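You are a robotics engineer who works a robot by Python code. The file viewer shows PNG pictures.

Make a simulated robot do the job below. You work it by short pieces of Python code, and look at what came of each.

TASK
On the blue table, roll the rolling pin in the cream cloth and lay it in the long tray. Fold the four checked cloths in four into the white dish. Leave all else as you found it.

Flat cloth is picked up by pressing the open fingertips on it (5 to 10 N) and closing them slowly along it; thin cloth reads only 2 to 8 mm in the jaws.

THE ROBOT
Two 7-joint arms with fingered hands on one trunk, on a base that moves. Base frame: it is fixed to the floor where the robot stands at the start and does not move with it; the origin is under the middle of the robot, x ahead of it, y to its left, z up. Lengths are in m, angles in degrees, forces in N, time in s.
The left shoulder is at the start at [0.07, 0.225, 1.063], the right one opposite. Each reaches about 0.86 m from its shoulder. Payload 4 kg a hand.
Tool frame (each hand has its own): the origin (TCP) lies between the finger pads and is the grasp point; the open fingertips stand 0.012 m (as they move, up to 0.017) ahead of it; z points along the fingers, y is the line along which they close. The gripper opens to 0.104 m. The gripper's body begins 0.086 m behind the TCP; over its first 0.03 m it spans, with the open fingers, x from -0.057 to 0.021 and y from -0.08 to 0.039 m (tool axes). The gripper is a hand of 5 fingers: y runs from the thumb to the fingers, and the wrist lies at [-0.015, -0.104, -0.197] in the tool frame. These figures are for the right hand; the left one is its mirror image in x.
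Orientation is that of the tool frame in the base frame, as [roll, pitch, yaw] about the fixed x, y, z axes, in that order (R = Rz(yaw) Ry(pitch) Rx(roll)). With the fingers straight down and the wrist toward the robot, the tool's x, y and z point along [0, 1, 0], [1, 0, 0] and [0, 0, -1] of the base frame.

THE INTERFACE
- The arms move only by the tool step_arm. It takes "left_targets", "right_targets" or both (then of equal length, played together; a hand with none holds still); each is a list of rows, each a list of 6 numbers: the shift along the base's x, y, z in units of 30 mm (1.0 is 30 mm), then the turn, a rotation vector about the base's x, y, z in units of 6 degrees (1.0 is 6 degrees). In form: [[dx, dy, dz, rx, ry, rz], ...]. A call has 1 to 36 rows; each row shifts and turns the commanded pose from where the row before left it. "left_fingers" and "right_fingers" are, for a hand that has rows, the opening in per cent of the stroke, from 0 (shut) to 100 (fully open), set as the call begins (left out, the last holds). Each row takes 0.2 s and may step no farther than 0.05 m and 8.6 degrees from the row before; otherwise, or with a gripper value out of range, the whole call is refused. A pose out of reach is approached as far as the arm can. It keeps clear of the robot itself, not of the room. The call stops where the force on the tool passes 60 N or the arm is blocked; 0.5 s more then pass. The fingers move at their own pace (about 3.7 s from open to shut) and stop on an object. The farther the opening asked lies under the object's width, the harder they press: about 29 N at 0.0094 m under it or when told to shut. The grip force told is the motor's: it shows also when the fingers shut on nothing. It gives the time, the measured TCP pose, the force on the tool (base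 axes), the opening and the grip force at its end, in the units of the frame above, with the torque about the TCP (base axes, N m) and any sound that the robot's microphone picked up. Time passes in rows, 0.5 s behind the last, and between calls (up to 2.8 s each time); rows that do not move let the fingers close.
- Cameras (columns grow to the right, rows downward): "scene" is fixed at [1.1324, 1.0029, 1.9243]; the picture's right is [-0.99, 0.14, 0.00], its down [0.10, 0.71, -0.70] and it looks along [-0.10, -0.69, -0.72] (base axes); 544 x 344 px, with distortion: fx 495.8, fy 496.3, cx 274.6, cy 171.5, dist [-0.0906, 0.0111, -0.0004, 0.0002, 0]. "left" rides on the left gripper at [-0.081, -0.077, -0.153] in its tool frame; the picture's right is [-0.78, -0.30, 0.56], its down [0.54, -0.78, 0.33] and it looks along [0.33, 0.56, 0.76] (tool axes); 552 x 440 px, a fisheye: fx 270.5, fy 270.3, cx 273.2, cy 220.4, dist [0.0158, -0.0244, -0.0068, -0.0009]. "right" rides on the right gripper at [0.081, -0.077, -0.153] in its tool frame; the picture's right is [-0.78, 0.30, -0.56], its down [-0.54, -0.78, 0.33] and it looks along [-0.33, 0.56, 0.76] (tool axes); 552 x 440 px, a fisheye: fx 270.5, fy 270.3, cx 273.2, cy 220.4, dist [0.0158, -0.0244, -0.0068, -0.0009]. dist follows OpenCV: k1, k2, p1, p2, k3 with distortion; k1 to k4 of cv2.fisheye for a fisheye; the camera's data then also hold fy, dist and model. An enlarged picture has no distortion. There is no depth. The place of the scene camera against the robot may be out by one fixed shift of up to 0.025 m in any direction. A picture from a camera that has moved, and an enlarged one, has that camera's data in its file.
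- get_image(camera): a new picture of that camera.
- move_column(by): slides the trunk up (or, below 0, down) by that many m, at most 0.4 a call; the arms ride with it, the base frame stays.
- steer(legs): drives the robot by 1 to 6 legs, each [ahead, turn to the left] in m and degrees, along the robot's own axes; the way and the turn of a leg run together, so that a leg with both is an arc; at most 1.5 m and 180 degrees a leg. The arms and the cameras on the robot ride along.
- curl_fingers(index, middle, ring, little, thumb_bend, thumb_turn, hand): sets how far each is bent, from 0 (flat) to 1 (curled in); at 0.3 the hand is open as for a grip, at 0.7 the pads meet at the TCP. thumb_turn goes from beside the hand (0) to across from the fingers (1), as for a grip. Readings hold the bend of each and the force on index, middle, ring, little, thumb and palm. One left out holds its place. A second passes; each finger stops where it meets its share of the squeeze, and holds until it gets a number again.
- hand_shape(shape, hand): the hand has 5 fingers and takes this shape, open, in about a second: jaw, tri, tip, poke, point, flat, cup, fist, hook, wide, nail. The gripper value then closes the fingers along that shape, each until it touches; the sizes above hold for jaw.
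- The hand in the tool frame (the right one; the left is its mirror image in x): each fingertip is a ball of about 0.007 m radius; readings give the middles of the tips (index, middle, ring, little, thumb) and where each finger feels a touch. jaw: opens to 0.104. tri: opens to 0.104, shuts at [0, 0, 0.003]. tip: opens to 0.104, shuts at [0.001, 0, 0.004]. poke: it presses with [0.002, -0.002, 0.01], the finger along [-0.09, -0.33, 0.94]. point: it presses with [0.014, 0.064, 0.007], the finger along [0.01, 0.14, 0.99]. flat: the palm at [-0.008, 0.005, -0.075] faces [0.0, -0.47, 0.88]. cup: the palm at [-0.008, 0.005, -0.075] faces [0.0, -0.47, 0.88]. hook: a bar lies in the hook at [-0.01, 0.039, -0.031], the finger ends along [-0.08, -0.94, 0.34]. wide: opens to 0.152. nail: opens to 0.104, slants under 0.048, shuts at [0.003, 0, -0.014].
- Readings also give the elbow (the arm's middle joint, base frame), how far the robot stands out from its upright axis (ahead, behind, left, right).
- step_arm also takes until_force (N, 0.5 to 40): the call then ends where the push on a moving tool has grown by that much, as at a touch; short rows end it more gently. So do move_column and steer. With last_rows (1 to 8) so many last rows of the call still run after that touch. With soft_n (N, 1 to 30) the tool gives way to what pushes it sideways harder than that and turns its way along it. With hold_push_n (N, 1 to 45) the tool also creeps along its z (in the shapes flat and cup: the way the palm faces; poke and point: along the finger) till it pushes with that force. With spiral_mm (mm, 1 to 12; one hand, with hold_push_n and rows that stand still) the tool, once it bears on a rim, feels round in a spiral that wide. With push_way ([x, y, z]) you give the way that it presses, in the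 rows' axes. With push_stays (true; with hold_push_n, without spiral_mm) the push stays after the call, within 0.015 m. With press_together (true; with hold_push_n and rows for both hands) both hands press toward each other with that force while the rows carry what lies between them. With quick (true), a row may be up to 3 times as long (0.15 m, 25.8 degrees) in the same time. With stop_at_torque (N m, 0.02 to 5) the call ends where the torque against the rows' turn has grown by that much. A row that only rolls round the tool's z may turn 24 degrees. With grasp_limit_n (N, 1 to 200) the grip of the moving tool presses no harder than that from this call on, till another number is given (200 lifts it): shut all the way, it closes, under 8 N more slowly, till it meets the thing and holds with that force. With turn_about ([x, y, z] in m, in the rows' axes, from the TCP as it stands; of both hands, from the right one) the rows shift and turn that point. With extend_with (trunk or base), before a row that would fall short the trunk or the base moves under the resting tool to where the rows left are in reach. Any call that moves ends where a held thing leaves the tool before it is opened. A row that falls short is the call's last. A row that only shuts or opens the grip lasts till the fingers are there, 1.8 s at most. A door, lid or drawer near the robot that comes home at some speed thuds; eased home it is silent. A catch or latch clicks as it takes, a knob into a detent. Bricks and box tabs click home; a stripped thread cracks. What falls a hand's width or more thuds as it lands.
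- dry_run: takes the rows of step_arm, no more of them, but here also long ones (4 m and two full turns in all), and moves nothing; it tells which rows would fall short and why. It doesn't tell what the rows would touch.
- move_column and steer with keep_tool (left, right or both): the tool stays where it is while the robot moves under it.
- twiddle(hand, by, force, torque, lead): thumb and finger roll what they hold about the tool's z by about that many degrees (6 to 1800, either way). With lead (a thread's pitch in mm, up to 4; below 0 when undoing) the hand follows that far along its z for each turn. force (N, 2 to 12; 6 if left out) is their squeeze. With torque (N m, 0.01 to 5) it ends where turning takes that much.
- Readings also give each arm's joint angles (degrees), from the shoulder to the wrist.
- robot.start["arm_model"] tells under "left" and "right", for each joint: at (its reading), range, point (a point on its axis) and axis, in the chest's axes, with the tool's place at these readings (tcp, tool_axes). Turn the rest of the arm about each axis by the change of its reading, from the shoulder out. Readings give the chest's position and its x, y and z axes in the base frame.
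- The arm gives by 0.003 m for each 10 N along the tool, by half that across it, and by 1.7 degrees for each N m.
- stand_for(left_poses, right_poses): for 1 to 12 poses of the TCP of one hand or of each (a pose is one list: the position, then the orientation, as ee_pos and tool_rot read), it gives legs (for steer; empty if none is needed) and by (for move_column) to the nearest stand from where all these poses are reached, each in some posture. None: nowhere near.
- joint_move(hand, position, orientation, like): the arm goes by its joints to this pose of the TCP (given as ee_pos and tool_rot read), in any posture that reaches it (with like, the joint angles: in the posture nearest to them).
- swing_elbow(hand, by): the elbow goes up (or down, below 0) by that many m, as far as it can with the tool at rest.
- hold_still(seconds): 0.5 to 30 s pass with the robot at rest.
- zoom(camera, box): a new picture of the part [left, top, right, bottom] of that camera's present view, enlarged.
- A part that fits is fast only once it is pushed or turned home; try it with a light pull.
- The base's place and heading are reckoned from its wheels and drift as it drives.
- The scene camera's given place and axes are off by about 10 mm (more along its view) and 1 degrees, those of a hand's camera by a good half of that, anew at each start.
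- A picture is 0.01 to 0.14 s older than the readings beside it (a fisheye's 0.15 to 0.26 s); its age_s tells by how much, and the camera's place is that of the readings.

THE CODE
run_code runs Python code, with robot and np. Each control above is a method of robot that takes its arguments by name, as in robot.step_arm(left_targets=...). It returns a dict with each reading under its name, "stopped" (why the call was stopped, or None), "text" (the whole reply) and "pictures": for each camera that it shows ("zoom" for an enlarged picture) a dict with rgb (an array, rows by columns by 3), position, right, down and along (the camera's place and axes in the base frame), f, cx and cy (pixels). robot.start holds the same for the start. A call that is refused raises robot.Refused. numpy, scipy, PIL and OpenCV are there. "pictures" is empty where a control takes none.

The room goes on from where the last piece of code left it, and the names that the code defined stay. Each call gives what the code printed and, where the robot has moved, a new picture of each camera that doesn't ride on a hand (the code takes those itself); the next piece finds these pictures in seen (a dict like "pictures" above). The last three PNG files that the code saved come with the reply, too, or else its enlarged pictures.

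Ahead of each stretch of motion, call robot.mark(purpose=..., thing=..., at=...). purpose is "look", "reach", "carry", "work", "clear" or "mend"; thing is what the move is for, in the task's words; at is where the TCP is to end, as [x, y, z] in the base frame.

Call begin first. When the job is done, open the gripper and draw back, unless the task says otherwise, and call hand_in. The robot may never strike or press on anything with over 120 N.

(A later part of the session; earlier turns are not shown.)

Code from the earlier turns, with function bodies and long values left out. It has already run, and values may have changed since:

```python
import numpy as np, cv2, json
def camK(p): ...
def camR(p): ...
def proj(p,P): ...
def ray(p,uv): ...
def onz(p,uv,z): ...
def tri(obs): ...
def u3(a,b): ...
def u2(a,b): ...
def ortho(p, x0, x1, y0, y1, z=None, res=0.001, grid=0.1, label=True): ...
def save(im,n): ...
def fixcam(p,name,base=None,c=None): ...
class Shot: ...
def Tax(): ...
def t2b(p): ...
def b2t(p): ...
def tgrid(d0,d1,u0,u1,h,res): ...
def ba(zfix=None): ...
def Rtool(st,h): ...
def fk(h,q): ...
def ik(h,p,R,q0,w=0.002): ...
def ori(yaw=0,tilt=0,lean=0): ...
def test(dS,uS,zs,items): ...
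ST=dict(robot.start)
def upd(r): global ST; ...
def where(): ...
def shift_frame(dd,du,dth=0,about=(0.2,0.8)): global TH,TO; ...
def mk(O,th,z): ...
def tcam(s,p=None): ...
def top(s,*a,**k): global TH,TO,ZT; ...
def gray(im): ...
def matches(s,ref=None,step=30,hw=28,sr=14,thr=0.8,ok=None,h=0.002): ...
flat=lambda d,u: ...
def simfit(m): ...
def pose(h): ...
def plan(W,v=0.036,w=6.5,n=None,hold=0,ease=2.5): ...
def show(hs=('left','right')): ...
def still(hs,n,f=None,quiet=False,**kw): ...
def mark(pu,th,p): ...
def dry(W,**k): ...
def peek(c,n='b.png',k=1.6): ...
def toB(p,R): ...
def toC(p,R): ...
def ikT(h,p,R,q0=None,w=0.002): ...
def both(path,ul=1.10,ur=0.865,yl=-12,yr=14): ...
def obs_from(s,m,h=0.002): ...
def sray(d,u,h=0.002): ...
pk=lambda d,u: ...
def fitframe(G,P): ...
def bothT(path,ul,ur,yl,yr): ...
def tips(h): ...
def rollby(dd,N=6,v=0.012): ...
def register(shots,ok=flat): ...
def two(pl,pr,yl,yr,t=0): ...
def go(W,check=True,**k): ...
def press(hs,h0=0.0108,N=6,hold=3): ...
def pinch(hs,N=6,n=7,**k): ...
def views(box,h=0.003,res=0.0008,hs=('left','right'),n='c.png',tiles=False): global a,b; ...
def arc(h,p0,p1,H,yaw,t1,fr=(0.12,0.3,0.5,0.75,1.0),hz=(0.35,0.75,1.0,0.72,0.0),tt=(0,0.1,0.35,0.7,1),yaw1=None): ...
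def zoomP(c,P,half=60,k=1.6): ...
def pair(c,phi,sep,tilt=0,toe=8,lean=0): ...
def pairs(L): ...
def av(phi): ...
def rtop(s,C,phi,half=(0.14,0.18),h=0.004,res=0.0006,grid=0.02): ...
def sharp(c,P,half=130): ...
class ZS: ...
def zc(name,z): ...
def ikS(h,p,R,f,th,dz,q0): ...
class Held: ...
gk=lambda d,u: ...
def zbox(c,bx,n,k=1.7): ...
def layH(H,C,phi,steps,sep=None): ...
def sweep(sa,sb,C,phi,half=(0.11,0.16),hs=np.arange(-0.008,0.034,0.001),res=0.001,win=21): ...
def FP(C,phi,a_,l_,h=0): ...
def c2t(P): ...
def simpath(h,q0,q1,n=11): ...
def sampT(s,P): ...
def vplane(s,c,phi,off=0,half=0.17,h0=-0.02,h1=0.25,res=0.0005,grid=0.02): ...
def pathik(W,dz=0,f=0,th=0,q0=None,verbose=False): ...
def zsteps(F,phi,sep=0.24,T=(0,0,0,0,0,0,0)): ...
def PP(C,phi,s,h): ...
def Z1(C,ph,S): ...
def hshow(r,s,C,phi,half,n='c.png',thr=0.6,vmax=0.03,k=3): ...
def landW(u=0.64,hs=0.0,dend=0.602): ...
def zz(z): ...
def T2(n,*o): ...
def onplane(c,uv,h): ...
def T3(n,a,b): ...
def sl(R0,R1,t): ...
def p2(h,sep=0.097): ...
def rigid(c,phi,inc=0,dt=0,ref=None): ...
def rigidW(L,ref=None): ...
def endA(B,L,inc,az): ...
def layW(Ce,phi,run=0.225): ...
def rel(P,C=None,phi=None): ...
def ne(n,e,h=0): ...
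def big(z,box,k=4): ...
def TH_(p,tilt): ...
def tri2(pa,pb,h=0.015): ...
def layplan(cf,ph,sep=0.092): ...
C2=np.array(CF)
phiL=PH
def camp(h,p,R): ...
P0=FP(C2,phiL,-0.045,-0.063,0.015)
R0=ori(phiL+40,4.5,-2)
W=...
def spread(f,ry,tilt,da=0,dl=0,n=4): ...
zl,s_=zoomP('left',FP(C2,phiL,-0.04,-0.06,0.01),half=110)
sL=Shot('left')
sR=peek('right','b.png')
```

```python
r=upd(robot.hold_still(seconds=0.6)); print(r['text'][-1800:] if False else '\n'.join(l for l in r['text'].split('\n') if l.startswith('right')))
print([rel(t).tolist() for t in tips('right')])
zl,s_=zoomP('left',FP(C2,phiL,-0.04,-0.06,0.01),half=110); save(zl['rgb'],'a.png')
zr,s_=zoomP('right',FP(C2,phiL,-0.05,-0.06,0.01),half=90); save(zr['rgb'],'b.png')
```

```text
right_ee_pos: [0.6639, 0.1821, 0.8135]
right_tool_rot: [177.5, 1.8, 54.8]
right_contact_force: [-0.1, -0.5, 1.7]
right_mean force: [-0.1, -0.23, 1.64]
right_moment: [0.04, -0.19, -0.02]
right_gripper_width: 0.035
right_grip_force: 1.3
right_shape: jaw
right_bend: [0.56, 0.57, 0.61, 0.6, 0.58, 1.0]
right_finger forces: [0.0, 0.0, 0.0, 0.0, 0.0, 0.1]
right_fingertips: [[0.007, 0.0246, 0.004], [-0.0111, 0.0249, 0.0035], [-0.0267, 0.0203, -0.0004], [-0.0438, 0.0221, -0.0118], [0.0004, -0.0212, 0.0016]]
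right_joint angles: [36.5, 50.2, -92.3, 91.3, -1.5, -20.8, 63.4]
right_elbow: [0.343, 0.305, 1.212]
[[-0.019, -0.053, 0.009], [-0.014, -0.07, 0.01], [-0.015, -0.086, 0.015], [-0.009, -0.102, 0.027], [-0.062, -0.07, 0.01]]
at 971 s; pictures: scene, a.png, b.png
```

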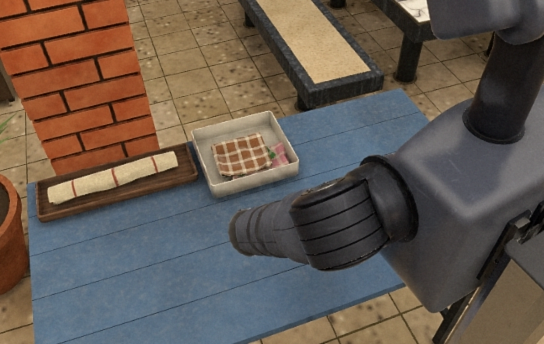

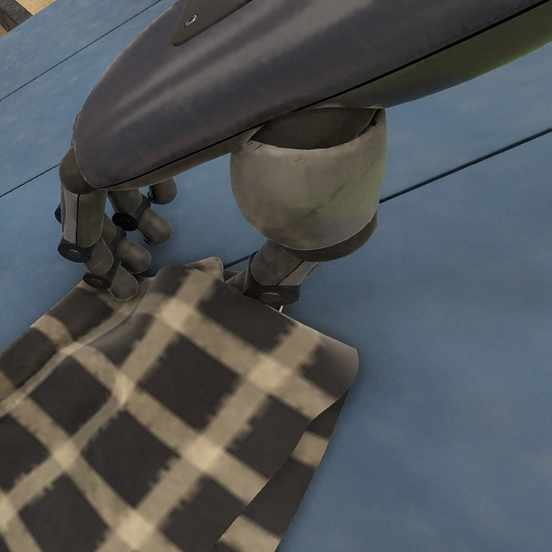

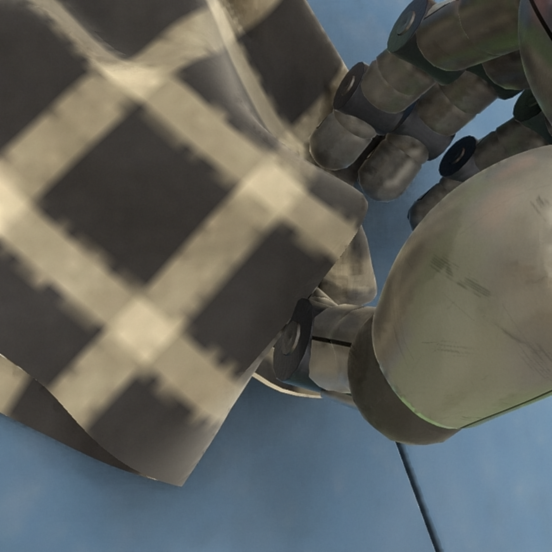

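```python
p,R=pose('right')
tgt=FP(C2,phiL,-0.005,-0.05,0.07)
mark('mend','black checked cloth: fold end',tgt)
go({'right':[(p+[0,0,0.012]-0.002*av(phiL+90),R),(p+[0,0,0.04]-0.004*av(phiL+90),ori(phiL+14,2.5,2)),(tgt,ori(phiL+12,2,8))]},f={'right':46},v=0.018)
sL=peek('left','a.png'); sR=peek('right','b.png')
save(np.hstack([rtop(sL,C2,phiL,half=(0.14,0.13),h=0.008,res=0.0005),rtop(sR,C2,phiL,half=(0.14,0.13),h=0.008,res=0.0005)]),'c.png')
print([rel(t).tolist() for t in tips('right')])
```

```text
["right joints allow a turn about the tool's z of: [170.0, -310.0]"]
right p [0.2951 0.3784 0.0689] yaw/tilt/lean [42.1  1.9  8. ] w 0.0467 gf 0.0 F [ 0.5 -1.4  0. ] ff [0.1, 0.1, 0.1, 0.0, 0.0, 0.0] q [  53   51 -104   95   22  -17   59]
t 973.0 chest z 1.3946
[[0.024, -0.037, 0.066], [0.026, -0.054, 0.065], [0.03, -0.072, 0.066], [0.036, -0.087, 0.076], [-0.037, -0.057, 0.064]]
at 973 s; pictures: scene, a.png, b.png, c.png
```

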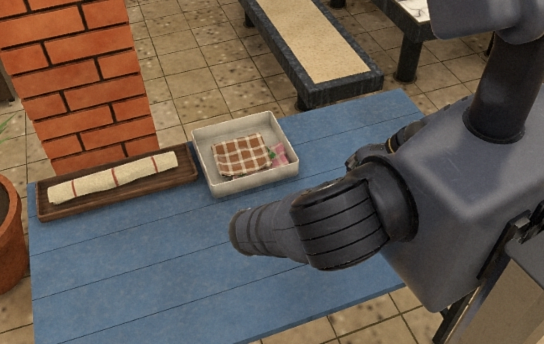

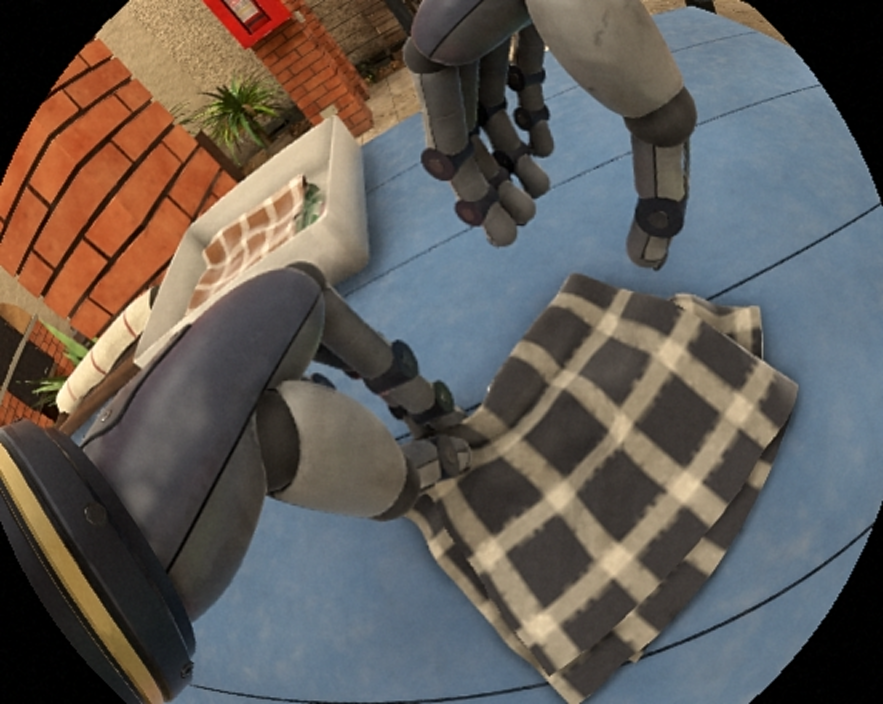

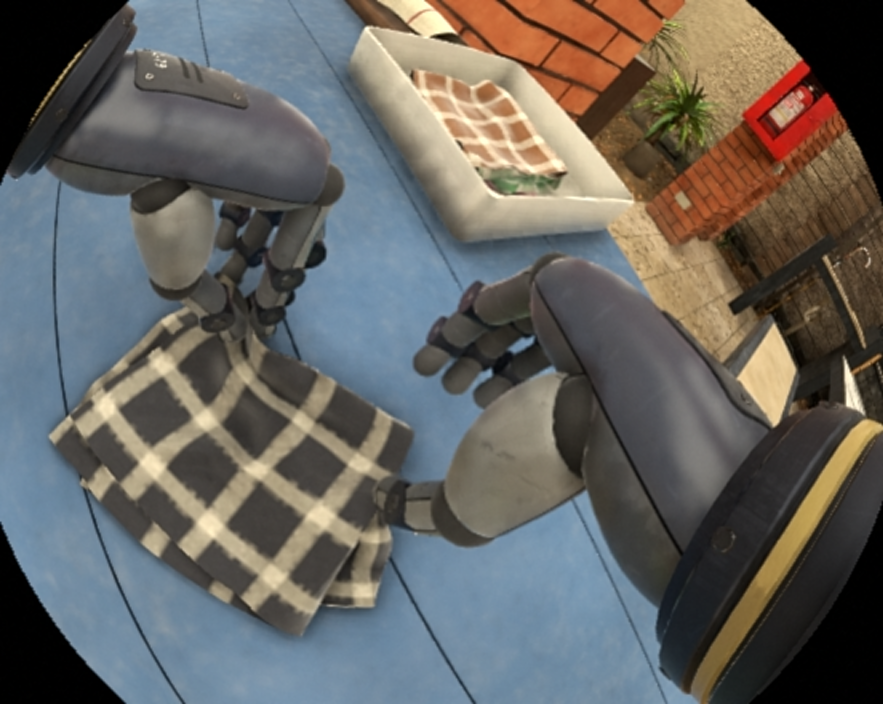

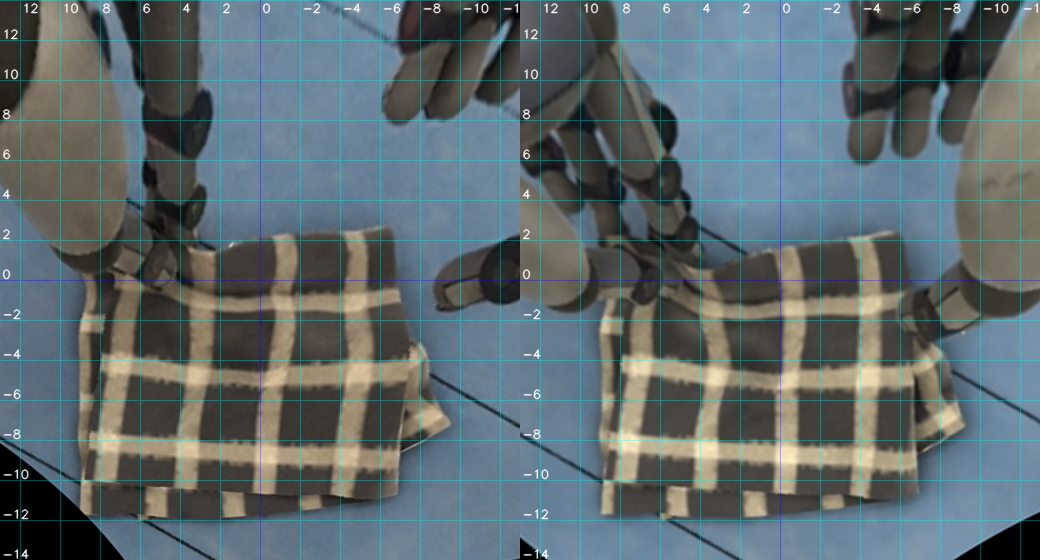

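```python
R_=ori(phiL+13,0.5,7); p=FP(C2,phiL,0.0145,-0.044,0.017)
mark('reach','black checked cloth: fold end',p)
go({'right':[(p+[0,0,0.022],R_),(p,R_)]},f={'right':28},v=0.014,quiet=True)
press(['right'],0.0148,3,hold=2)
print([rel(t).tolist() for t in tips('right')])
zl,s_=zoomP('left',FP(C2,phiL,-0.0,-0.05,0.01),half=90); save(zl['rgb'],'a.png')
pinch(['right'],3,8)
zl,s_=zoomP('left',FP(C2,phiL,-0.0,-0.05,0.01),half=90); save(zl['rgb'],'b.png')
sR=peek('right','c.png')
```

```text
["right joints allow a turn about the tool's z of: [190.0, -110.0]"]
["right joints allow a turn about the tool's z of: [190.0, -100.0]"]
right p [0.3095 0.3944 0.0133] yaw/tilt/lean [43.1  0.4  6.9] w 0.0277 gf 0.0 F [ 1.  -1.3  1.6] ff [0.0, 0.1, 0.0, 0.1, 0.0, 0.0] q [  50   42 -104   81   23  -13   57]
t 975.7 chest z 1.3946
[[0.034, -0.033, 0.01], [0.039, -0.048, 0.008], [0.041, -0.065, 0.01], [0.049, -0.082, 0.02], [-0.008, -0.049, 0.01]]
["right joints allow a turn about the tool's z of: [190.0, -100.0]"]
right p [0.3094 0.3954 0.0132] yaw/tilt/lean [43.1  0.5  7. ] w 0.0 gf 28.7 F [-1.2 -1.1  3. ] ff [0.1, 0.0, 0.0, 0.0, 0.0, 0.1] q [  50   41 -104   81   23  -13   57]
t 978.7 chest z 1.3946
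right [[0.007, 0.0058, 0.0045], [-0.0133, 0.0027, 0.0045], [-0.0278, -0.0004, 0.0005], [-0.0003, -0.0082, 0.0026]]
at 979 s; pictures: scene, a.png, b.png, c.png
```

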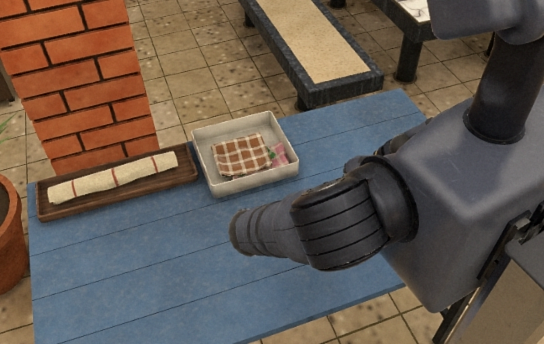

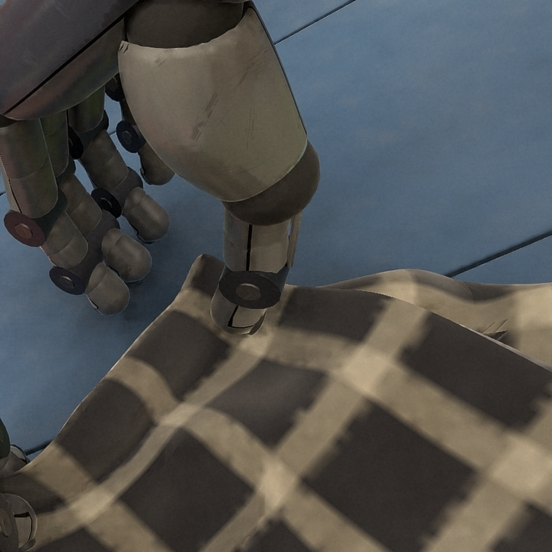

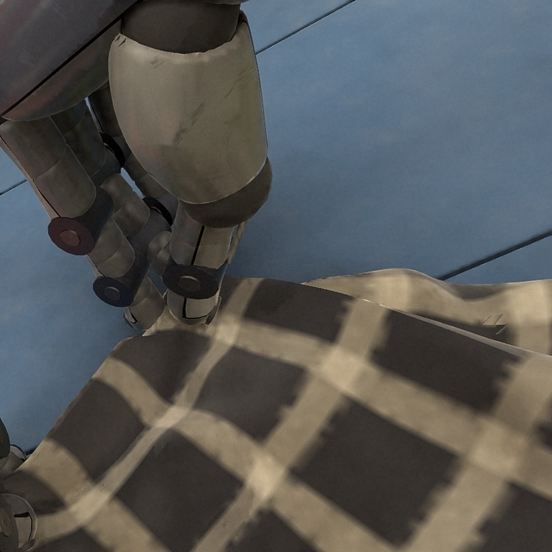

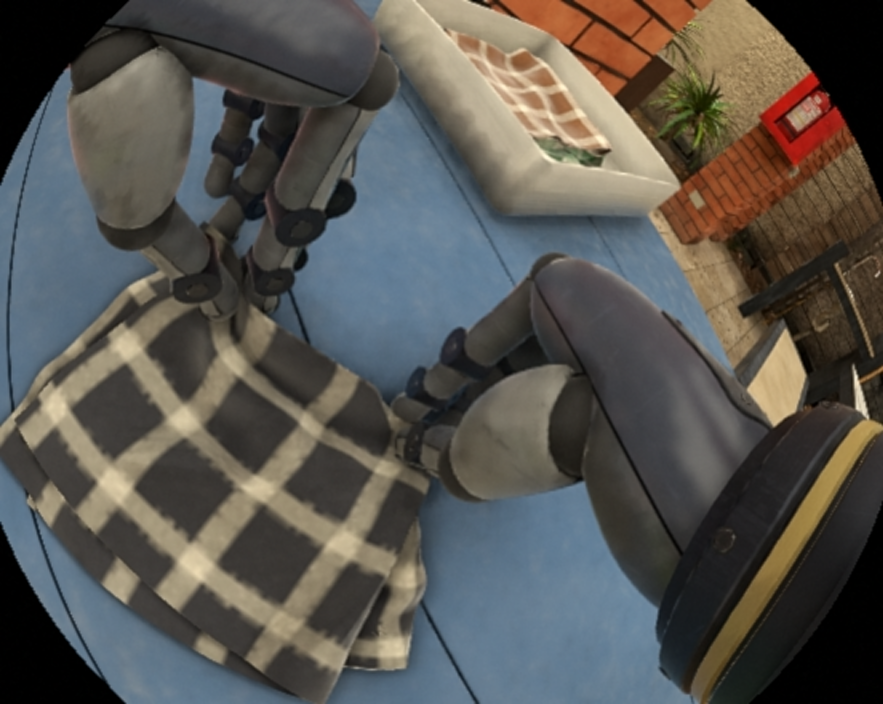

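```python
H=Held(); print(H.c,H.phi,H.sep)
c0=H.c
W=pairs([([c0[0]-0.003,c0[1]-0.002,0.06],36,0.091,4,16,8),([c0[0]-0.012,c0[1]-0.005,0.12],33,0.092,4,15.5,8.5),([c0[0]-0.005,c0[1]+0.03,0.168],27,0.092,4,15,8.5),([0.31,0.58,0.183],11,0.092,4,15,8.5),([0.335,0.66,0.185],1,0.092,4,15,8.5)])
print(pathik(W))
mark('carry','black checked cloth',[0.335,0.66,0.185])
go({h:W[h][:2] for h in W},v=0.02,quiet=True)
for h in ['left','right']: print(h,np.array(ST[h+'_fingertips'])[[0,1,2,4]].round(4).tolist(),ST[h+'_grip_force'])
assert ST['right_grip_force']>20 and ST['right_fingertips'][4][1]<-0.004
go({h:W[h][2:] for h in W},v=0.028)
sL=peek('left','a.png'); sR=peek('right','b.png')
zS,s2_=zoomP('scene',[0.33,0.66,0.11],half=50); save(zS['rgb'],'c.png')
```

```text
[0.2804 0.43   0.0253] 39.92595763368658 0.0904204069886881
{'left': (np.float64(25.0), 0.0), 'right': (np.float64(34.0), 0.0)}
["left joints allow a turn about the tool's z of: [200.0, -50.0]", "right joints allow a turn about the tool's z of: [160.0, -300.0]"]
left [[-0.0065, 0.0038, 0.0044], [0.0054, 0.0047, 0.0045], [0.0279, -0.0007, 0.0003], [-0.0011, -0.012, 0.0037]] 29.5
right [[0.0066, 0.0045, 0.0047], [-0.0134, 0.0031, 0.0049], [-0.0278, -0.0004, 0.0005], [-0.001, -0.005, 0.0033]] 28.9
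["left joints allow a turn about the tool's z of: [30.0, -160.0]", "right joints allow a turn about the tool's z of: [110.0, -70.0]"]
left p [0.334  0.7061 0.1852] yaw/tilt/lean [-14.3   4.   -8.7] w 0.0 gf 28.7 F [-0.5 -0.8 -0.2] ff [0.1, 0.0, 0.0, 0.1, 0.0, 0.0] q [  67   48 -100   99   38  -31   58]
right p [0.3365 0.6141 0.1846] yaw/tilt/lean [16.   4.2  8.4] w 0.0 gf 29.2 F [-1.3 -1.9 -1.2] ff [0.0, 0.0, 0.0, 0.1, 0.1, 0.0] q [ 60  17 -92  93  19 -64  88]
t 983.8 chest z 1.3943
at 985 s; pictures: scene, a.png, b.png, c.png
```

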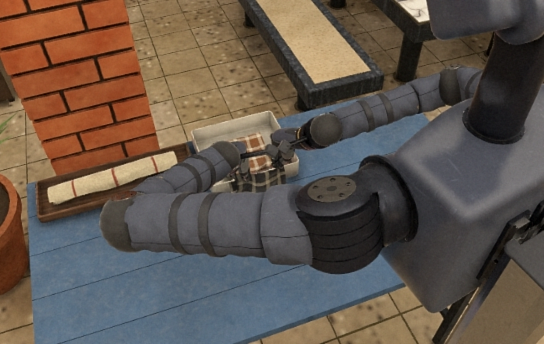

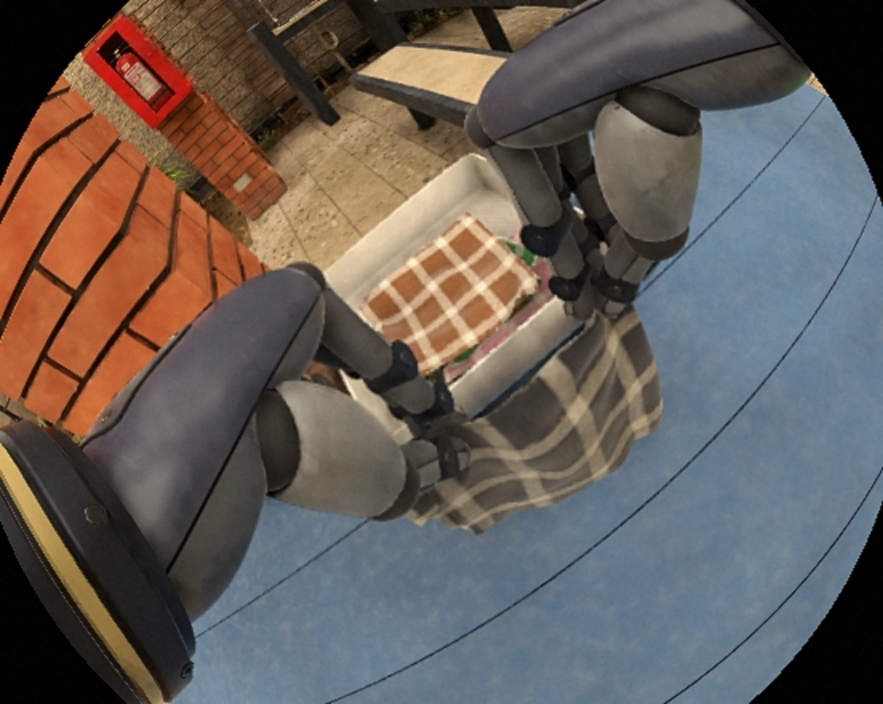

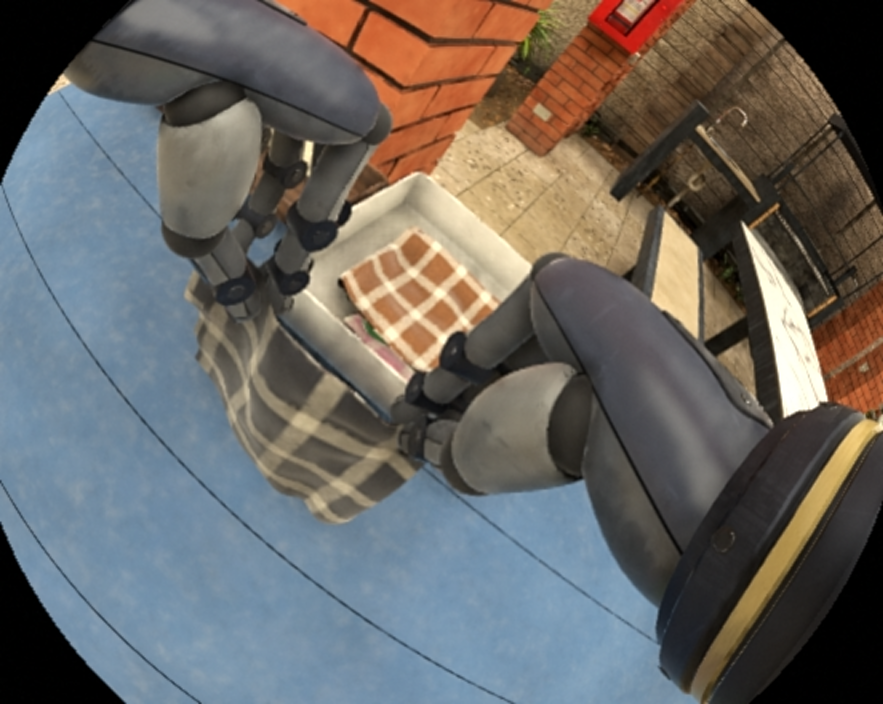

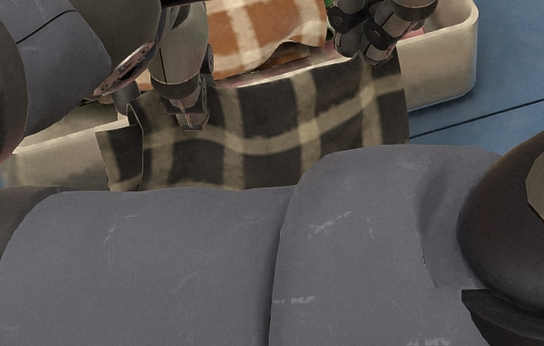

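```python
mark('carry','black checked cloth',[0.335,0.66,0.185])
r=upd(robot.move_column(by=-0.27,keep_tool='both')); print(r['stopped']); show()
for h in ['left','right']: print(h,np.array(ST[h+'_fingertips'])[[0,1,2,4]].round(4).tolist())
sL=peek('left','a.png'); sR=peek('right','b.png')
zS,s2_=zoomP('scene',[0.33,0.66,0.11],half=50); save(zS['rgb'],'c.png')
```

```text
None
left p [0.3338 0.7062 0.1853] yaw/tilt/lean [-14.3   4.   -8.8] w 0.0 gf 28.9 F [-0.2 -0.6  0.5] ff [0.0, 0.0, 0.1, 0.1, 0.0, 0.0] q [ 98  54 -92 113  76 -55  44]
right p [0.3362 0.6144 0.1849] yaw/tilt/lean [16.   3.8  8.7] w 0.0 gf 29.1 F [ 0.4 -1.5  0.3] ff [0.0, 0.1, 0.0, 0.1, 0.0, 0.0] q [ 84  18 -75 106  49 -88  79]
t 989.0 chest z 1.1272
left [[-0.0065, 0.0038, 0.0044], [0.0054, 0.0047, 0.0045], [0.0279, -0.0007, 0.0003], [-0.0011, -0.012, 0.0037]]
right [[0.0069, 0.003, 0.004], [-0.0134, 0.0031, 0.0049], [-0.0278, -0.0004, 0.0005], [-0.001, -0.005, 0.0033]]
at 989 s; pictures: scene, a.png, b.png, c.png
```

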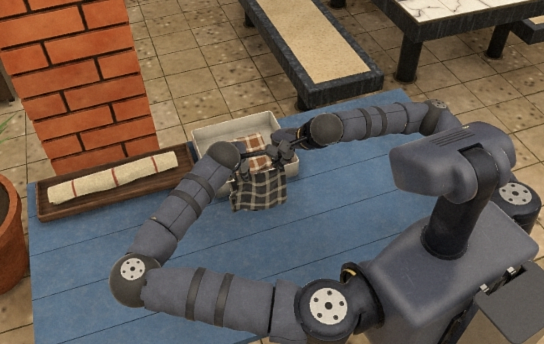

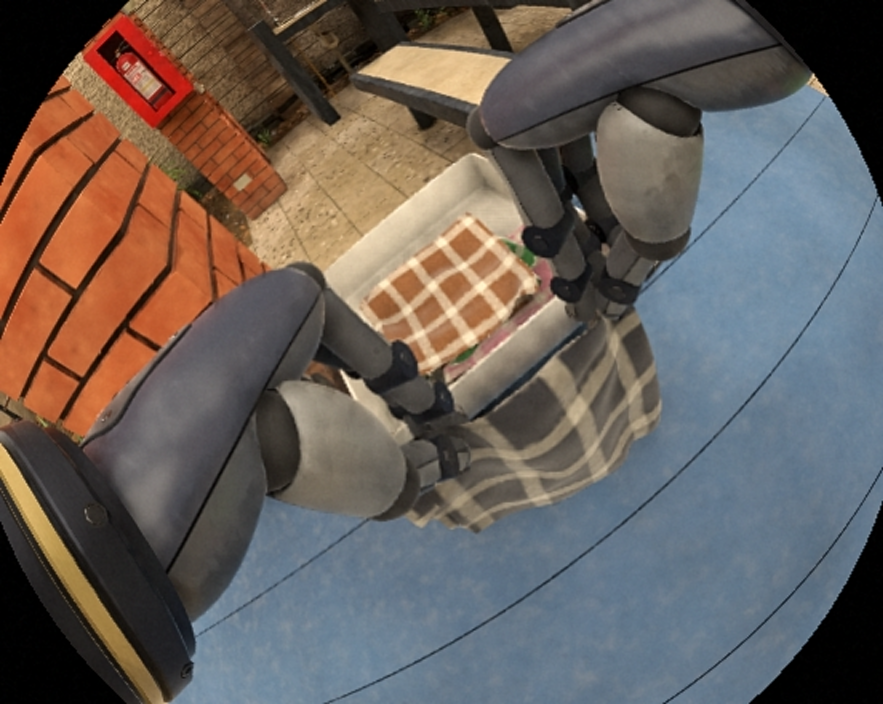

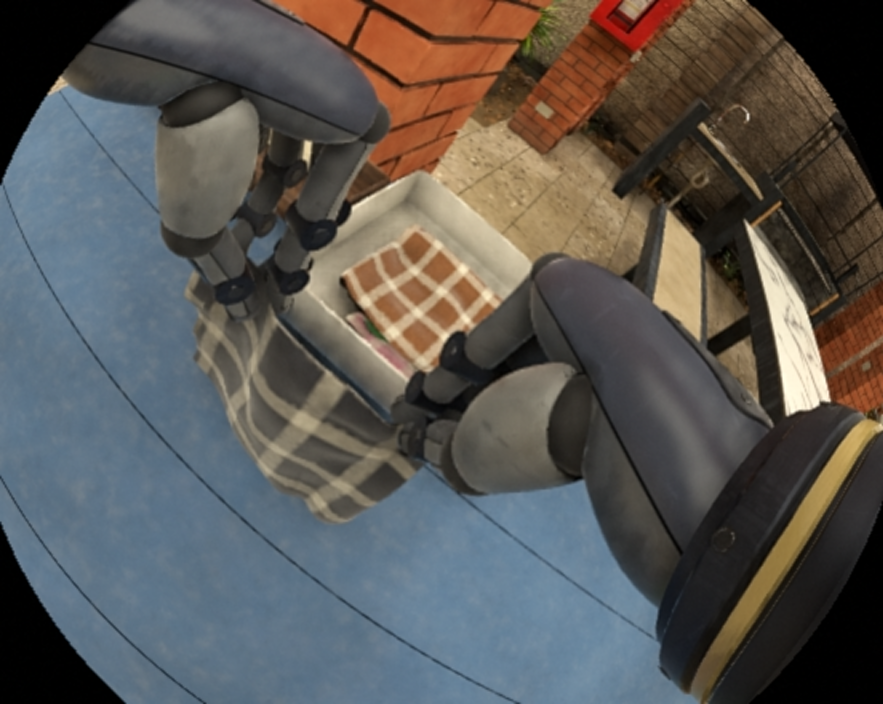

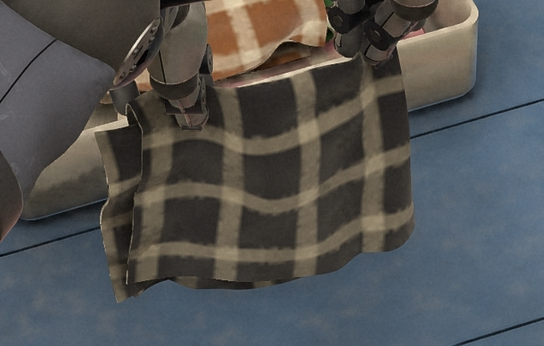

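```python
LAND=[([d,0.653,h],0,0.092,t,15,8.5) for d,h,t in [(0.40,0.178,5),(0.46,0.168,6),(0.51,0.142,8),(0.548,0.113,10),(0.577,0.085,12),(0.594,0.063,13)]]
W=pairs(LAND); print(pathik(W))
mark('carry','black checked cloth',[0.594,0.653,0.063])
go(W,v=0.018)
for h in ['left','right']: print(h,np.array(ST[h+'_fingertips'])[[0,1,2,4]].round(4).tolist())
sL=peek('left','a.png'); sR=peek('right','b.png')
save(np.hstack([top(sL,0.41,0.66,0.53,0.79,h=0.028,res=0.00047,grid=0.02),top(sR,0.41,0.66,0.53,0.79,h=0.028,res=0.00047,grid=0.02)]),'c.png')
```

```text
{'left': (np.float64(30.0), 0.0), 'right': (np.float64(27.0), 0.0)}
["left joints allow a turn about the tool's z of: [0.0, 0.0]", "right joints allow a turn about the tool's z of: [40.0, -20.0]"]
left p [0.5932 0.699  0.0621] yaw/tilt/lean [-14.9  13.   -8.5] w 0.0 gf 29.2 F [ 0.  -0.5  1.2] ff [0.0, 0.1, 0.0, 0.0, 0.0, 0.0] q [ 78  13 -81  34  95 -35 -11]
right p [0.5938 0.6074 0.0627] yaw/tilt/lean [14.6 13.2  8.3] w 0.0 gf 29.3 F [-0.2 -1.6 -1. ] ff [0.0, 0.1, 0.1, 0.1, 0.0, 0.0] q [ 76   5 -78  44  44 -43  48]
t 993.6 chest z 1.1247
left [[-0.0065, 0.0038, 0.0044], [0.0054, 0.0047, 0.0045], [0.0279, -0.0007, 0.0003], [-0.0011, -0.012, 0.0037]]
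right [[0.0069, 0.003, 0.004], [-0.0134, 0.0031, 0.0049], [-0.0278, -0.0004, 0.0005], [-0.001, -0.005, 0.0033]]
at 994 s; pictures: scene, a.png, b.png, c.png
```

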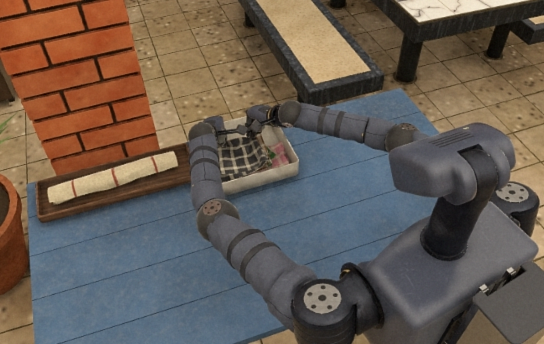

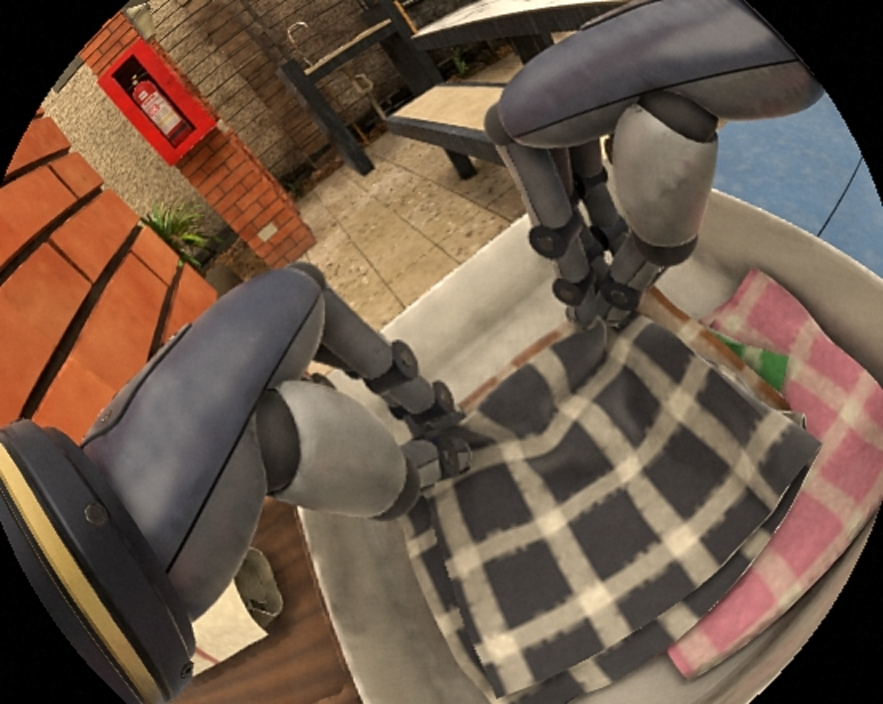

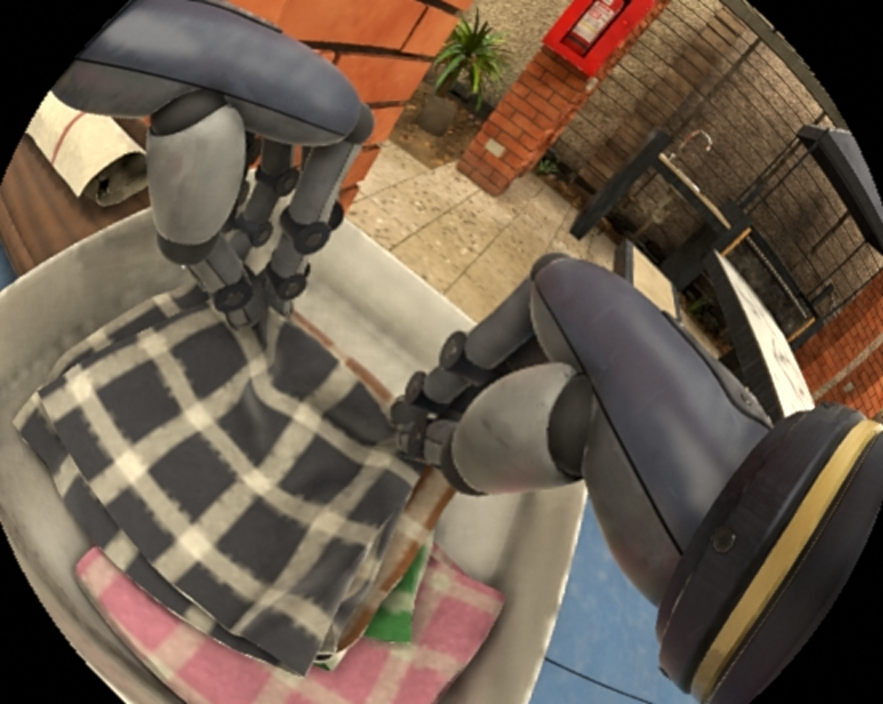

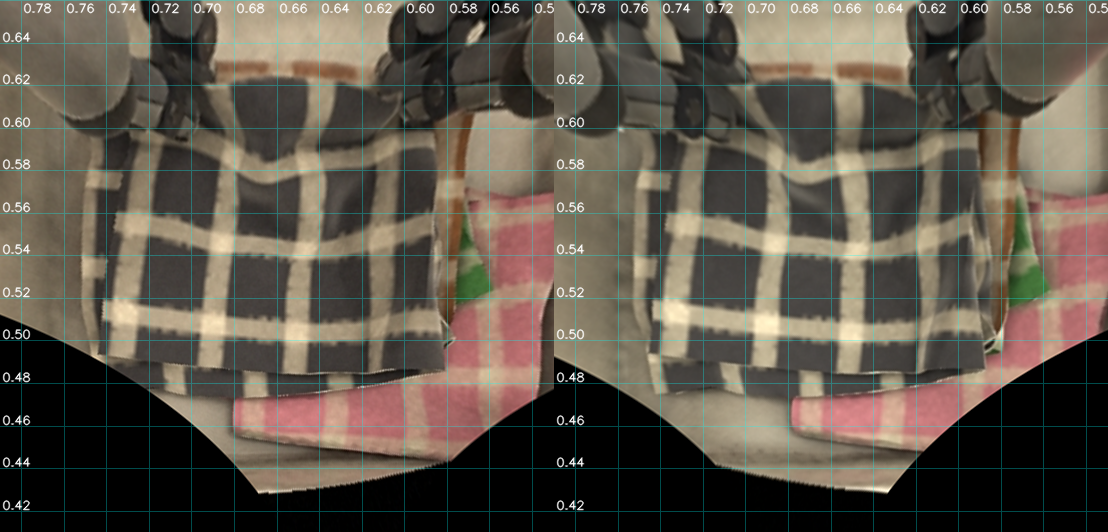

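```python
zr,s_=zoomP('right',[0.51,0.59,0.025],half=70); save(zr['rgb'],'a.png')
zs,s3_=zoomP('scene',[0.52,0.655,0.03],half=42); save(zs['rgb'],'b.png')
zr2,s_=zoomP('right',[0.51,0.745,0.02],half=70); save(zr2['rgb'],'c.png')
```

```text
at 994 s; pictures: a.png, b.png, c.png
```

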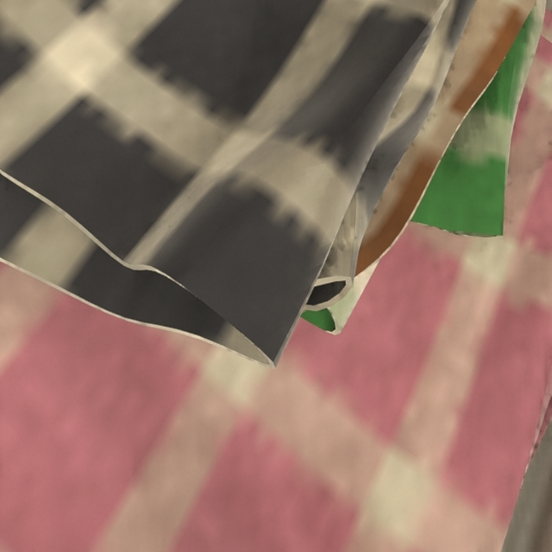

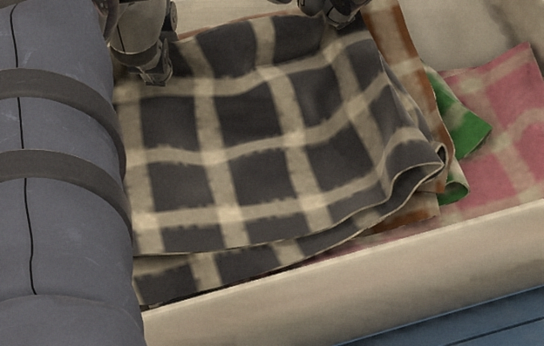

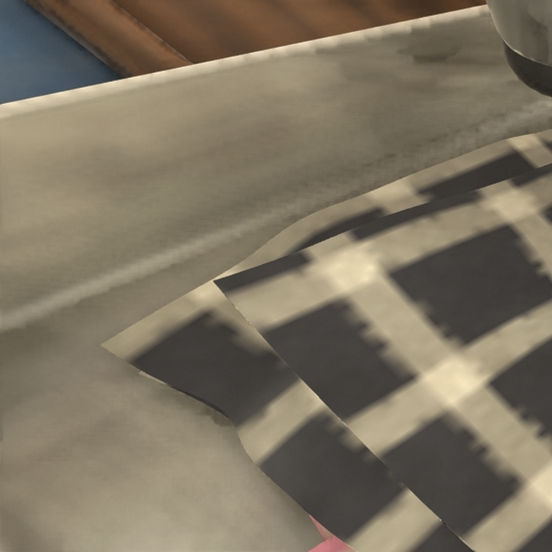

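```python
zs,s3_=zoomP('scene',[0.50,0.595,0.03],half=20); save(zs['rgb'],'a.png')
zl,s1_=zoomP('left',[0.505,0.585,0.025],half=50); save(zl['rgb'],'b.png')
zr,s_=zoomP('right',[0.51,0.585,0.025],half=45); save(zr['rgb'],'c.png')
cs=tcam(s3_,zs); cl=tcam(s1_,zl); cr=tcam(s_,zr)
```

```text
at 994 s; pictures: a.png, b.png, c.png
```

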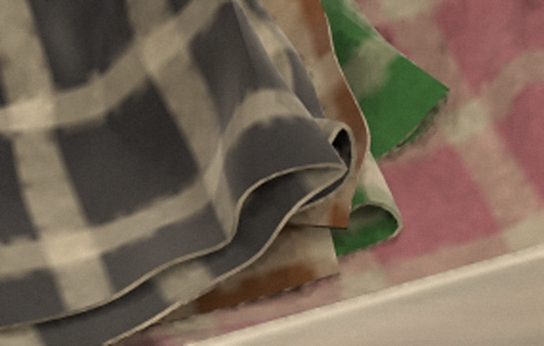

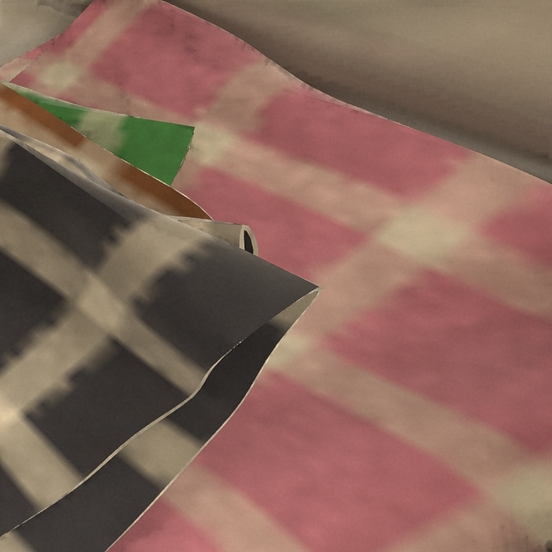

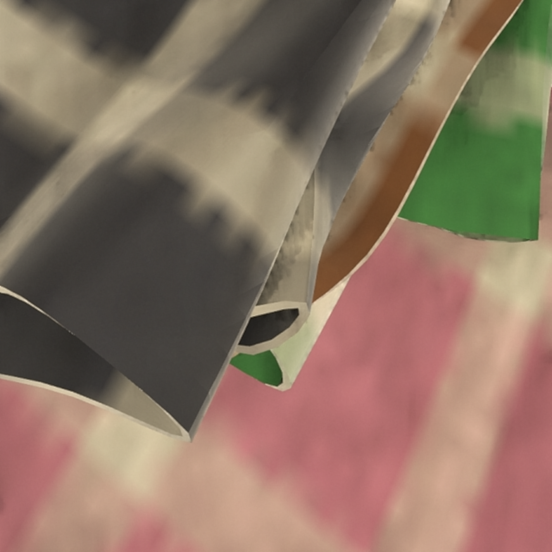

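```python
W=pairs([([0.596,0.653,0.055],0,0.092,12,15,8.5)])
mark('carry','black checked cloth',[0.596,0.653,0.055])
go(W,n=2,ease=0.5,quiet=True)
mark('clear','black checked cloth',[0.58,0.653,0.15])
still(['left','right'],6,f={'left':42,'right':42})
sL=peek('left','a.png')
W=pairs([([0.596,0.653,0.085],0,0.096,12,15,8.5),([0.585,0.653,0.125],0,0.11,12,14,8),([0.565,0.653,0.15],0,0.13,10,13,7)])
go(W,v=0.02)
sL=peek('left','b.png'); sR=Shot('right'); sL=Shot('left')
save(np.hstack([top(sL,0.41,0.69,0.51,0.80,h=0.032,res=0.0005,grid=0.02),top(sR,0.41,0.69,0.51,0.80,h=0.032,res=0.0005,grid=0.02)]),'c.png')
```

```text
["left joints allow a turn about the tool's z of: [0.0, 0.0]", "right joints allow a turn about the tool's z of: [40.0, -20.0]"]
["left joints allow a turn about the tool's z of: [0.0, 0.0]", "right joints allow a turn about the tool's z of: [40.0, -20.0]"]
left p [0.5965 0.6984 0.0552] yaw/tilt/lean [-14.9  12.1  -8.4] w 0.0433 gf 0.0 F [ 0.4 -0.2  0.4] ff [0.1, 0.1, 0.0, 0.0, 0.0, 0.0] q [ 78  10 -79  28  97 -37 -15]
right p [0.5963 0.6056 0.0548] yaw/tilt/lean [15.4 12.2  8.4] w 0.0443 gf 0.1 F [-0.2 -2.2  0.3] ff [0.0, 0.1, 0.1, 0.0, 0.0, 0.0] q [ 76   4 -78  41  47 -42  44]
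t 996.8 chest z 1.1247
["left joints allow a turn about the tool's z of: [30.0, -80.0]", "right joints allow a turn about the tool's z of: [60.0, -60.0]"]
left p [0.5655 0.718  0.15  ] yaw/tilt/lean [-13.3  10.2  -7. ] w 0.0433 gf 0.1 F [ 0.8 -0.9 -0.2] ff [0.1, 0.0, 0.1, 0.0, 0.0, 0.0] q [ 89  23 -88  51  90 -43   7]
right p [0.5653 0.5888 0.1499] yaw/tilt/lean [12.8 10.   7.3] w 0.0443 gf 0.2 F [ 1.1 -0.3 -0.4] ff [0.0, 0.0, 0.0, 0.0, 0.0, 0.1] q [ 83  12 -76  60  48 -59  51]
t 998.7 chest z 1.1245
at 999 s; pictures: scene, a.png, b.png, c.png
```

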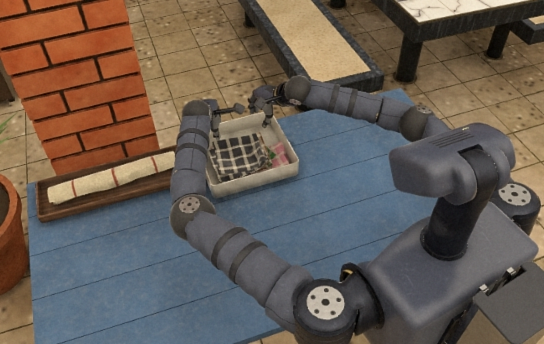

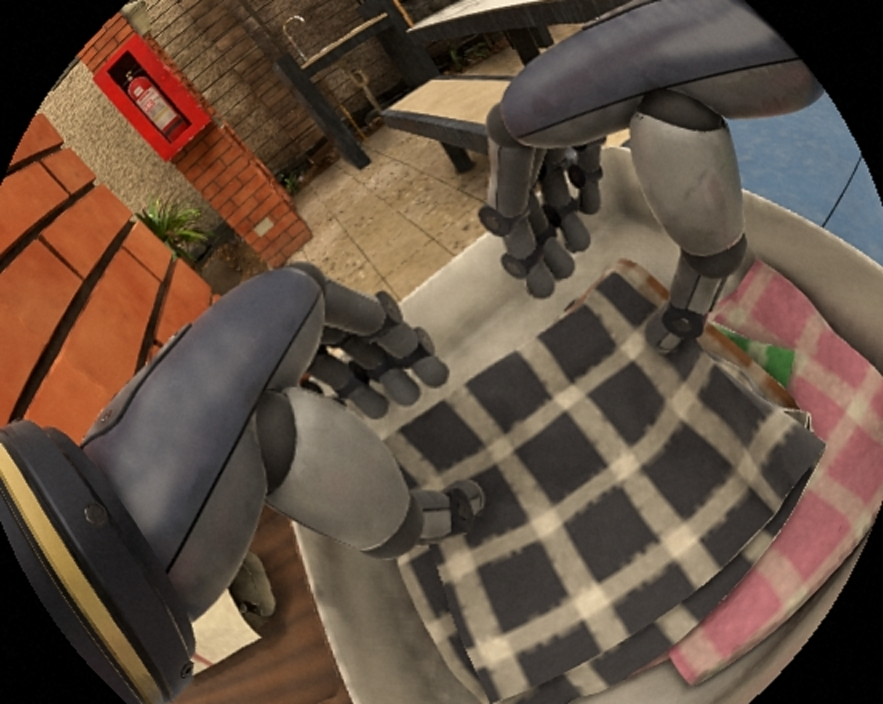

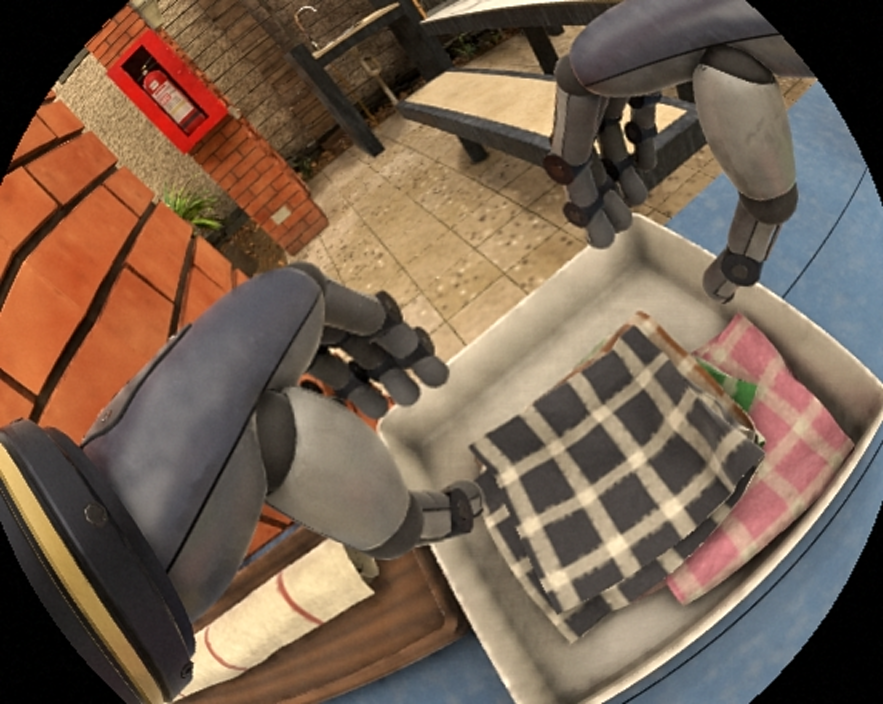

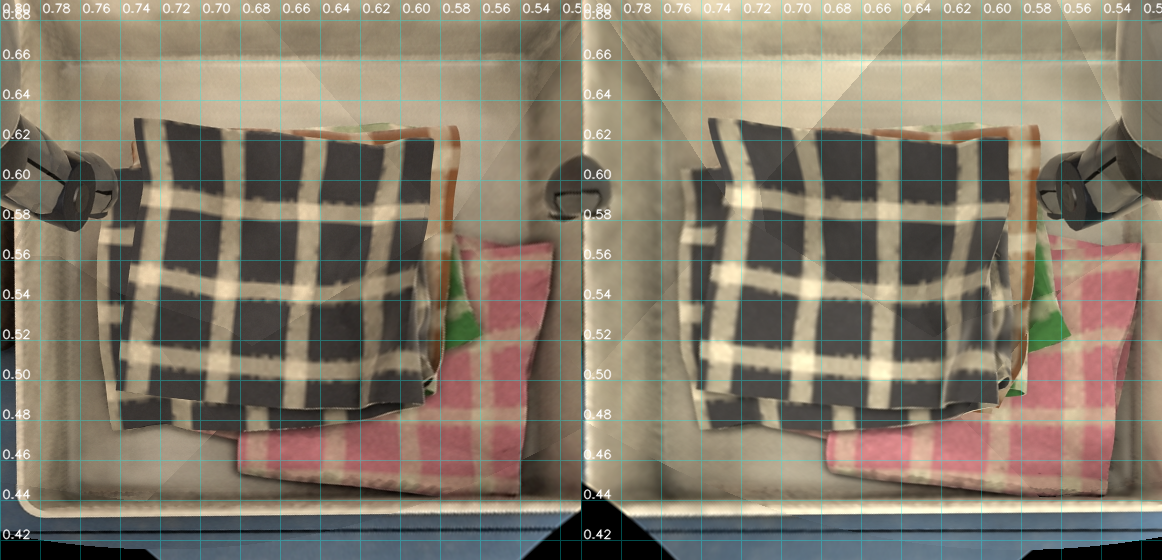

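```python
Cc=np.array([0.55,0.665])
hm,sc=sweep(sL,sR,Cc,0,half=(0.09,0.10),hs=np.arange(0.0,0.085,0.001),win=15)
for i in range(10,180,15): print('%.3f'%(0.64-i*0.001),' '.join(('%3d'%round(hm[i,j]*1000) if sc[i,j]>0.7 else '  .') for j in range(15,195,15)))
print('u    ',' '.join('%3d'%round((0.765-j*0.001)*100) for j in range(15,195,15)))
zs,s3_=zoomP('scene',[0.54,0.66,0.03],half=45); save(zs['rgb'],'a.png')
zl,s1_=zoomP('left',[0.52,0.74,0.025],half=70); save(zl['rgb'],'b.png')
zr,s_=zoomP('right',[0.53,0.60,0.025],half=70); save(zr['rgb'],'c.png')
```

```text
0.630   .  43  44  45  45  76  34  41  79  47  46  37
0.615   .  43  42  45  52  73  42  67  70  71  70  42
0.600   .  28  30  30  37  43  46  46  45  43  40  36
0.585   .  29  27  21  29  34  36  34  31  30  33  32
0.570  29  30  28  26  26  28  34  34  33  29  34  29
0.555  30  30  28  22  24  24  28  29  28  32  37  31
0.540  30  33  31  25  25  25  28  26  22  34  44  32
0.525  32  34  31  28  28  27  25  23  27  29  40   .
0.510  30  32  30  27  25  24  24  23  26  30  43   .
0.495  23  30  28  24  24  22  24  24  28  37  43   .
0.480  17  16  17  17  18  20  21  26  26  38  41   7
0.465   .   0  10   2  13  15  19  19  18  18  17  13
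u      75  74  72  70  69  68  66  64  63  62  60  58
at 999 s; pictures: a.png, b.png, c.png
```

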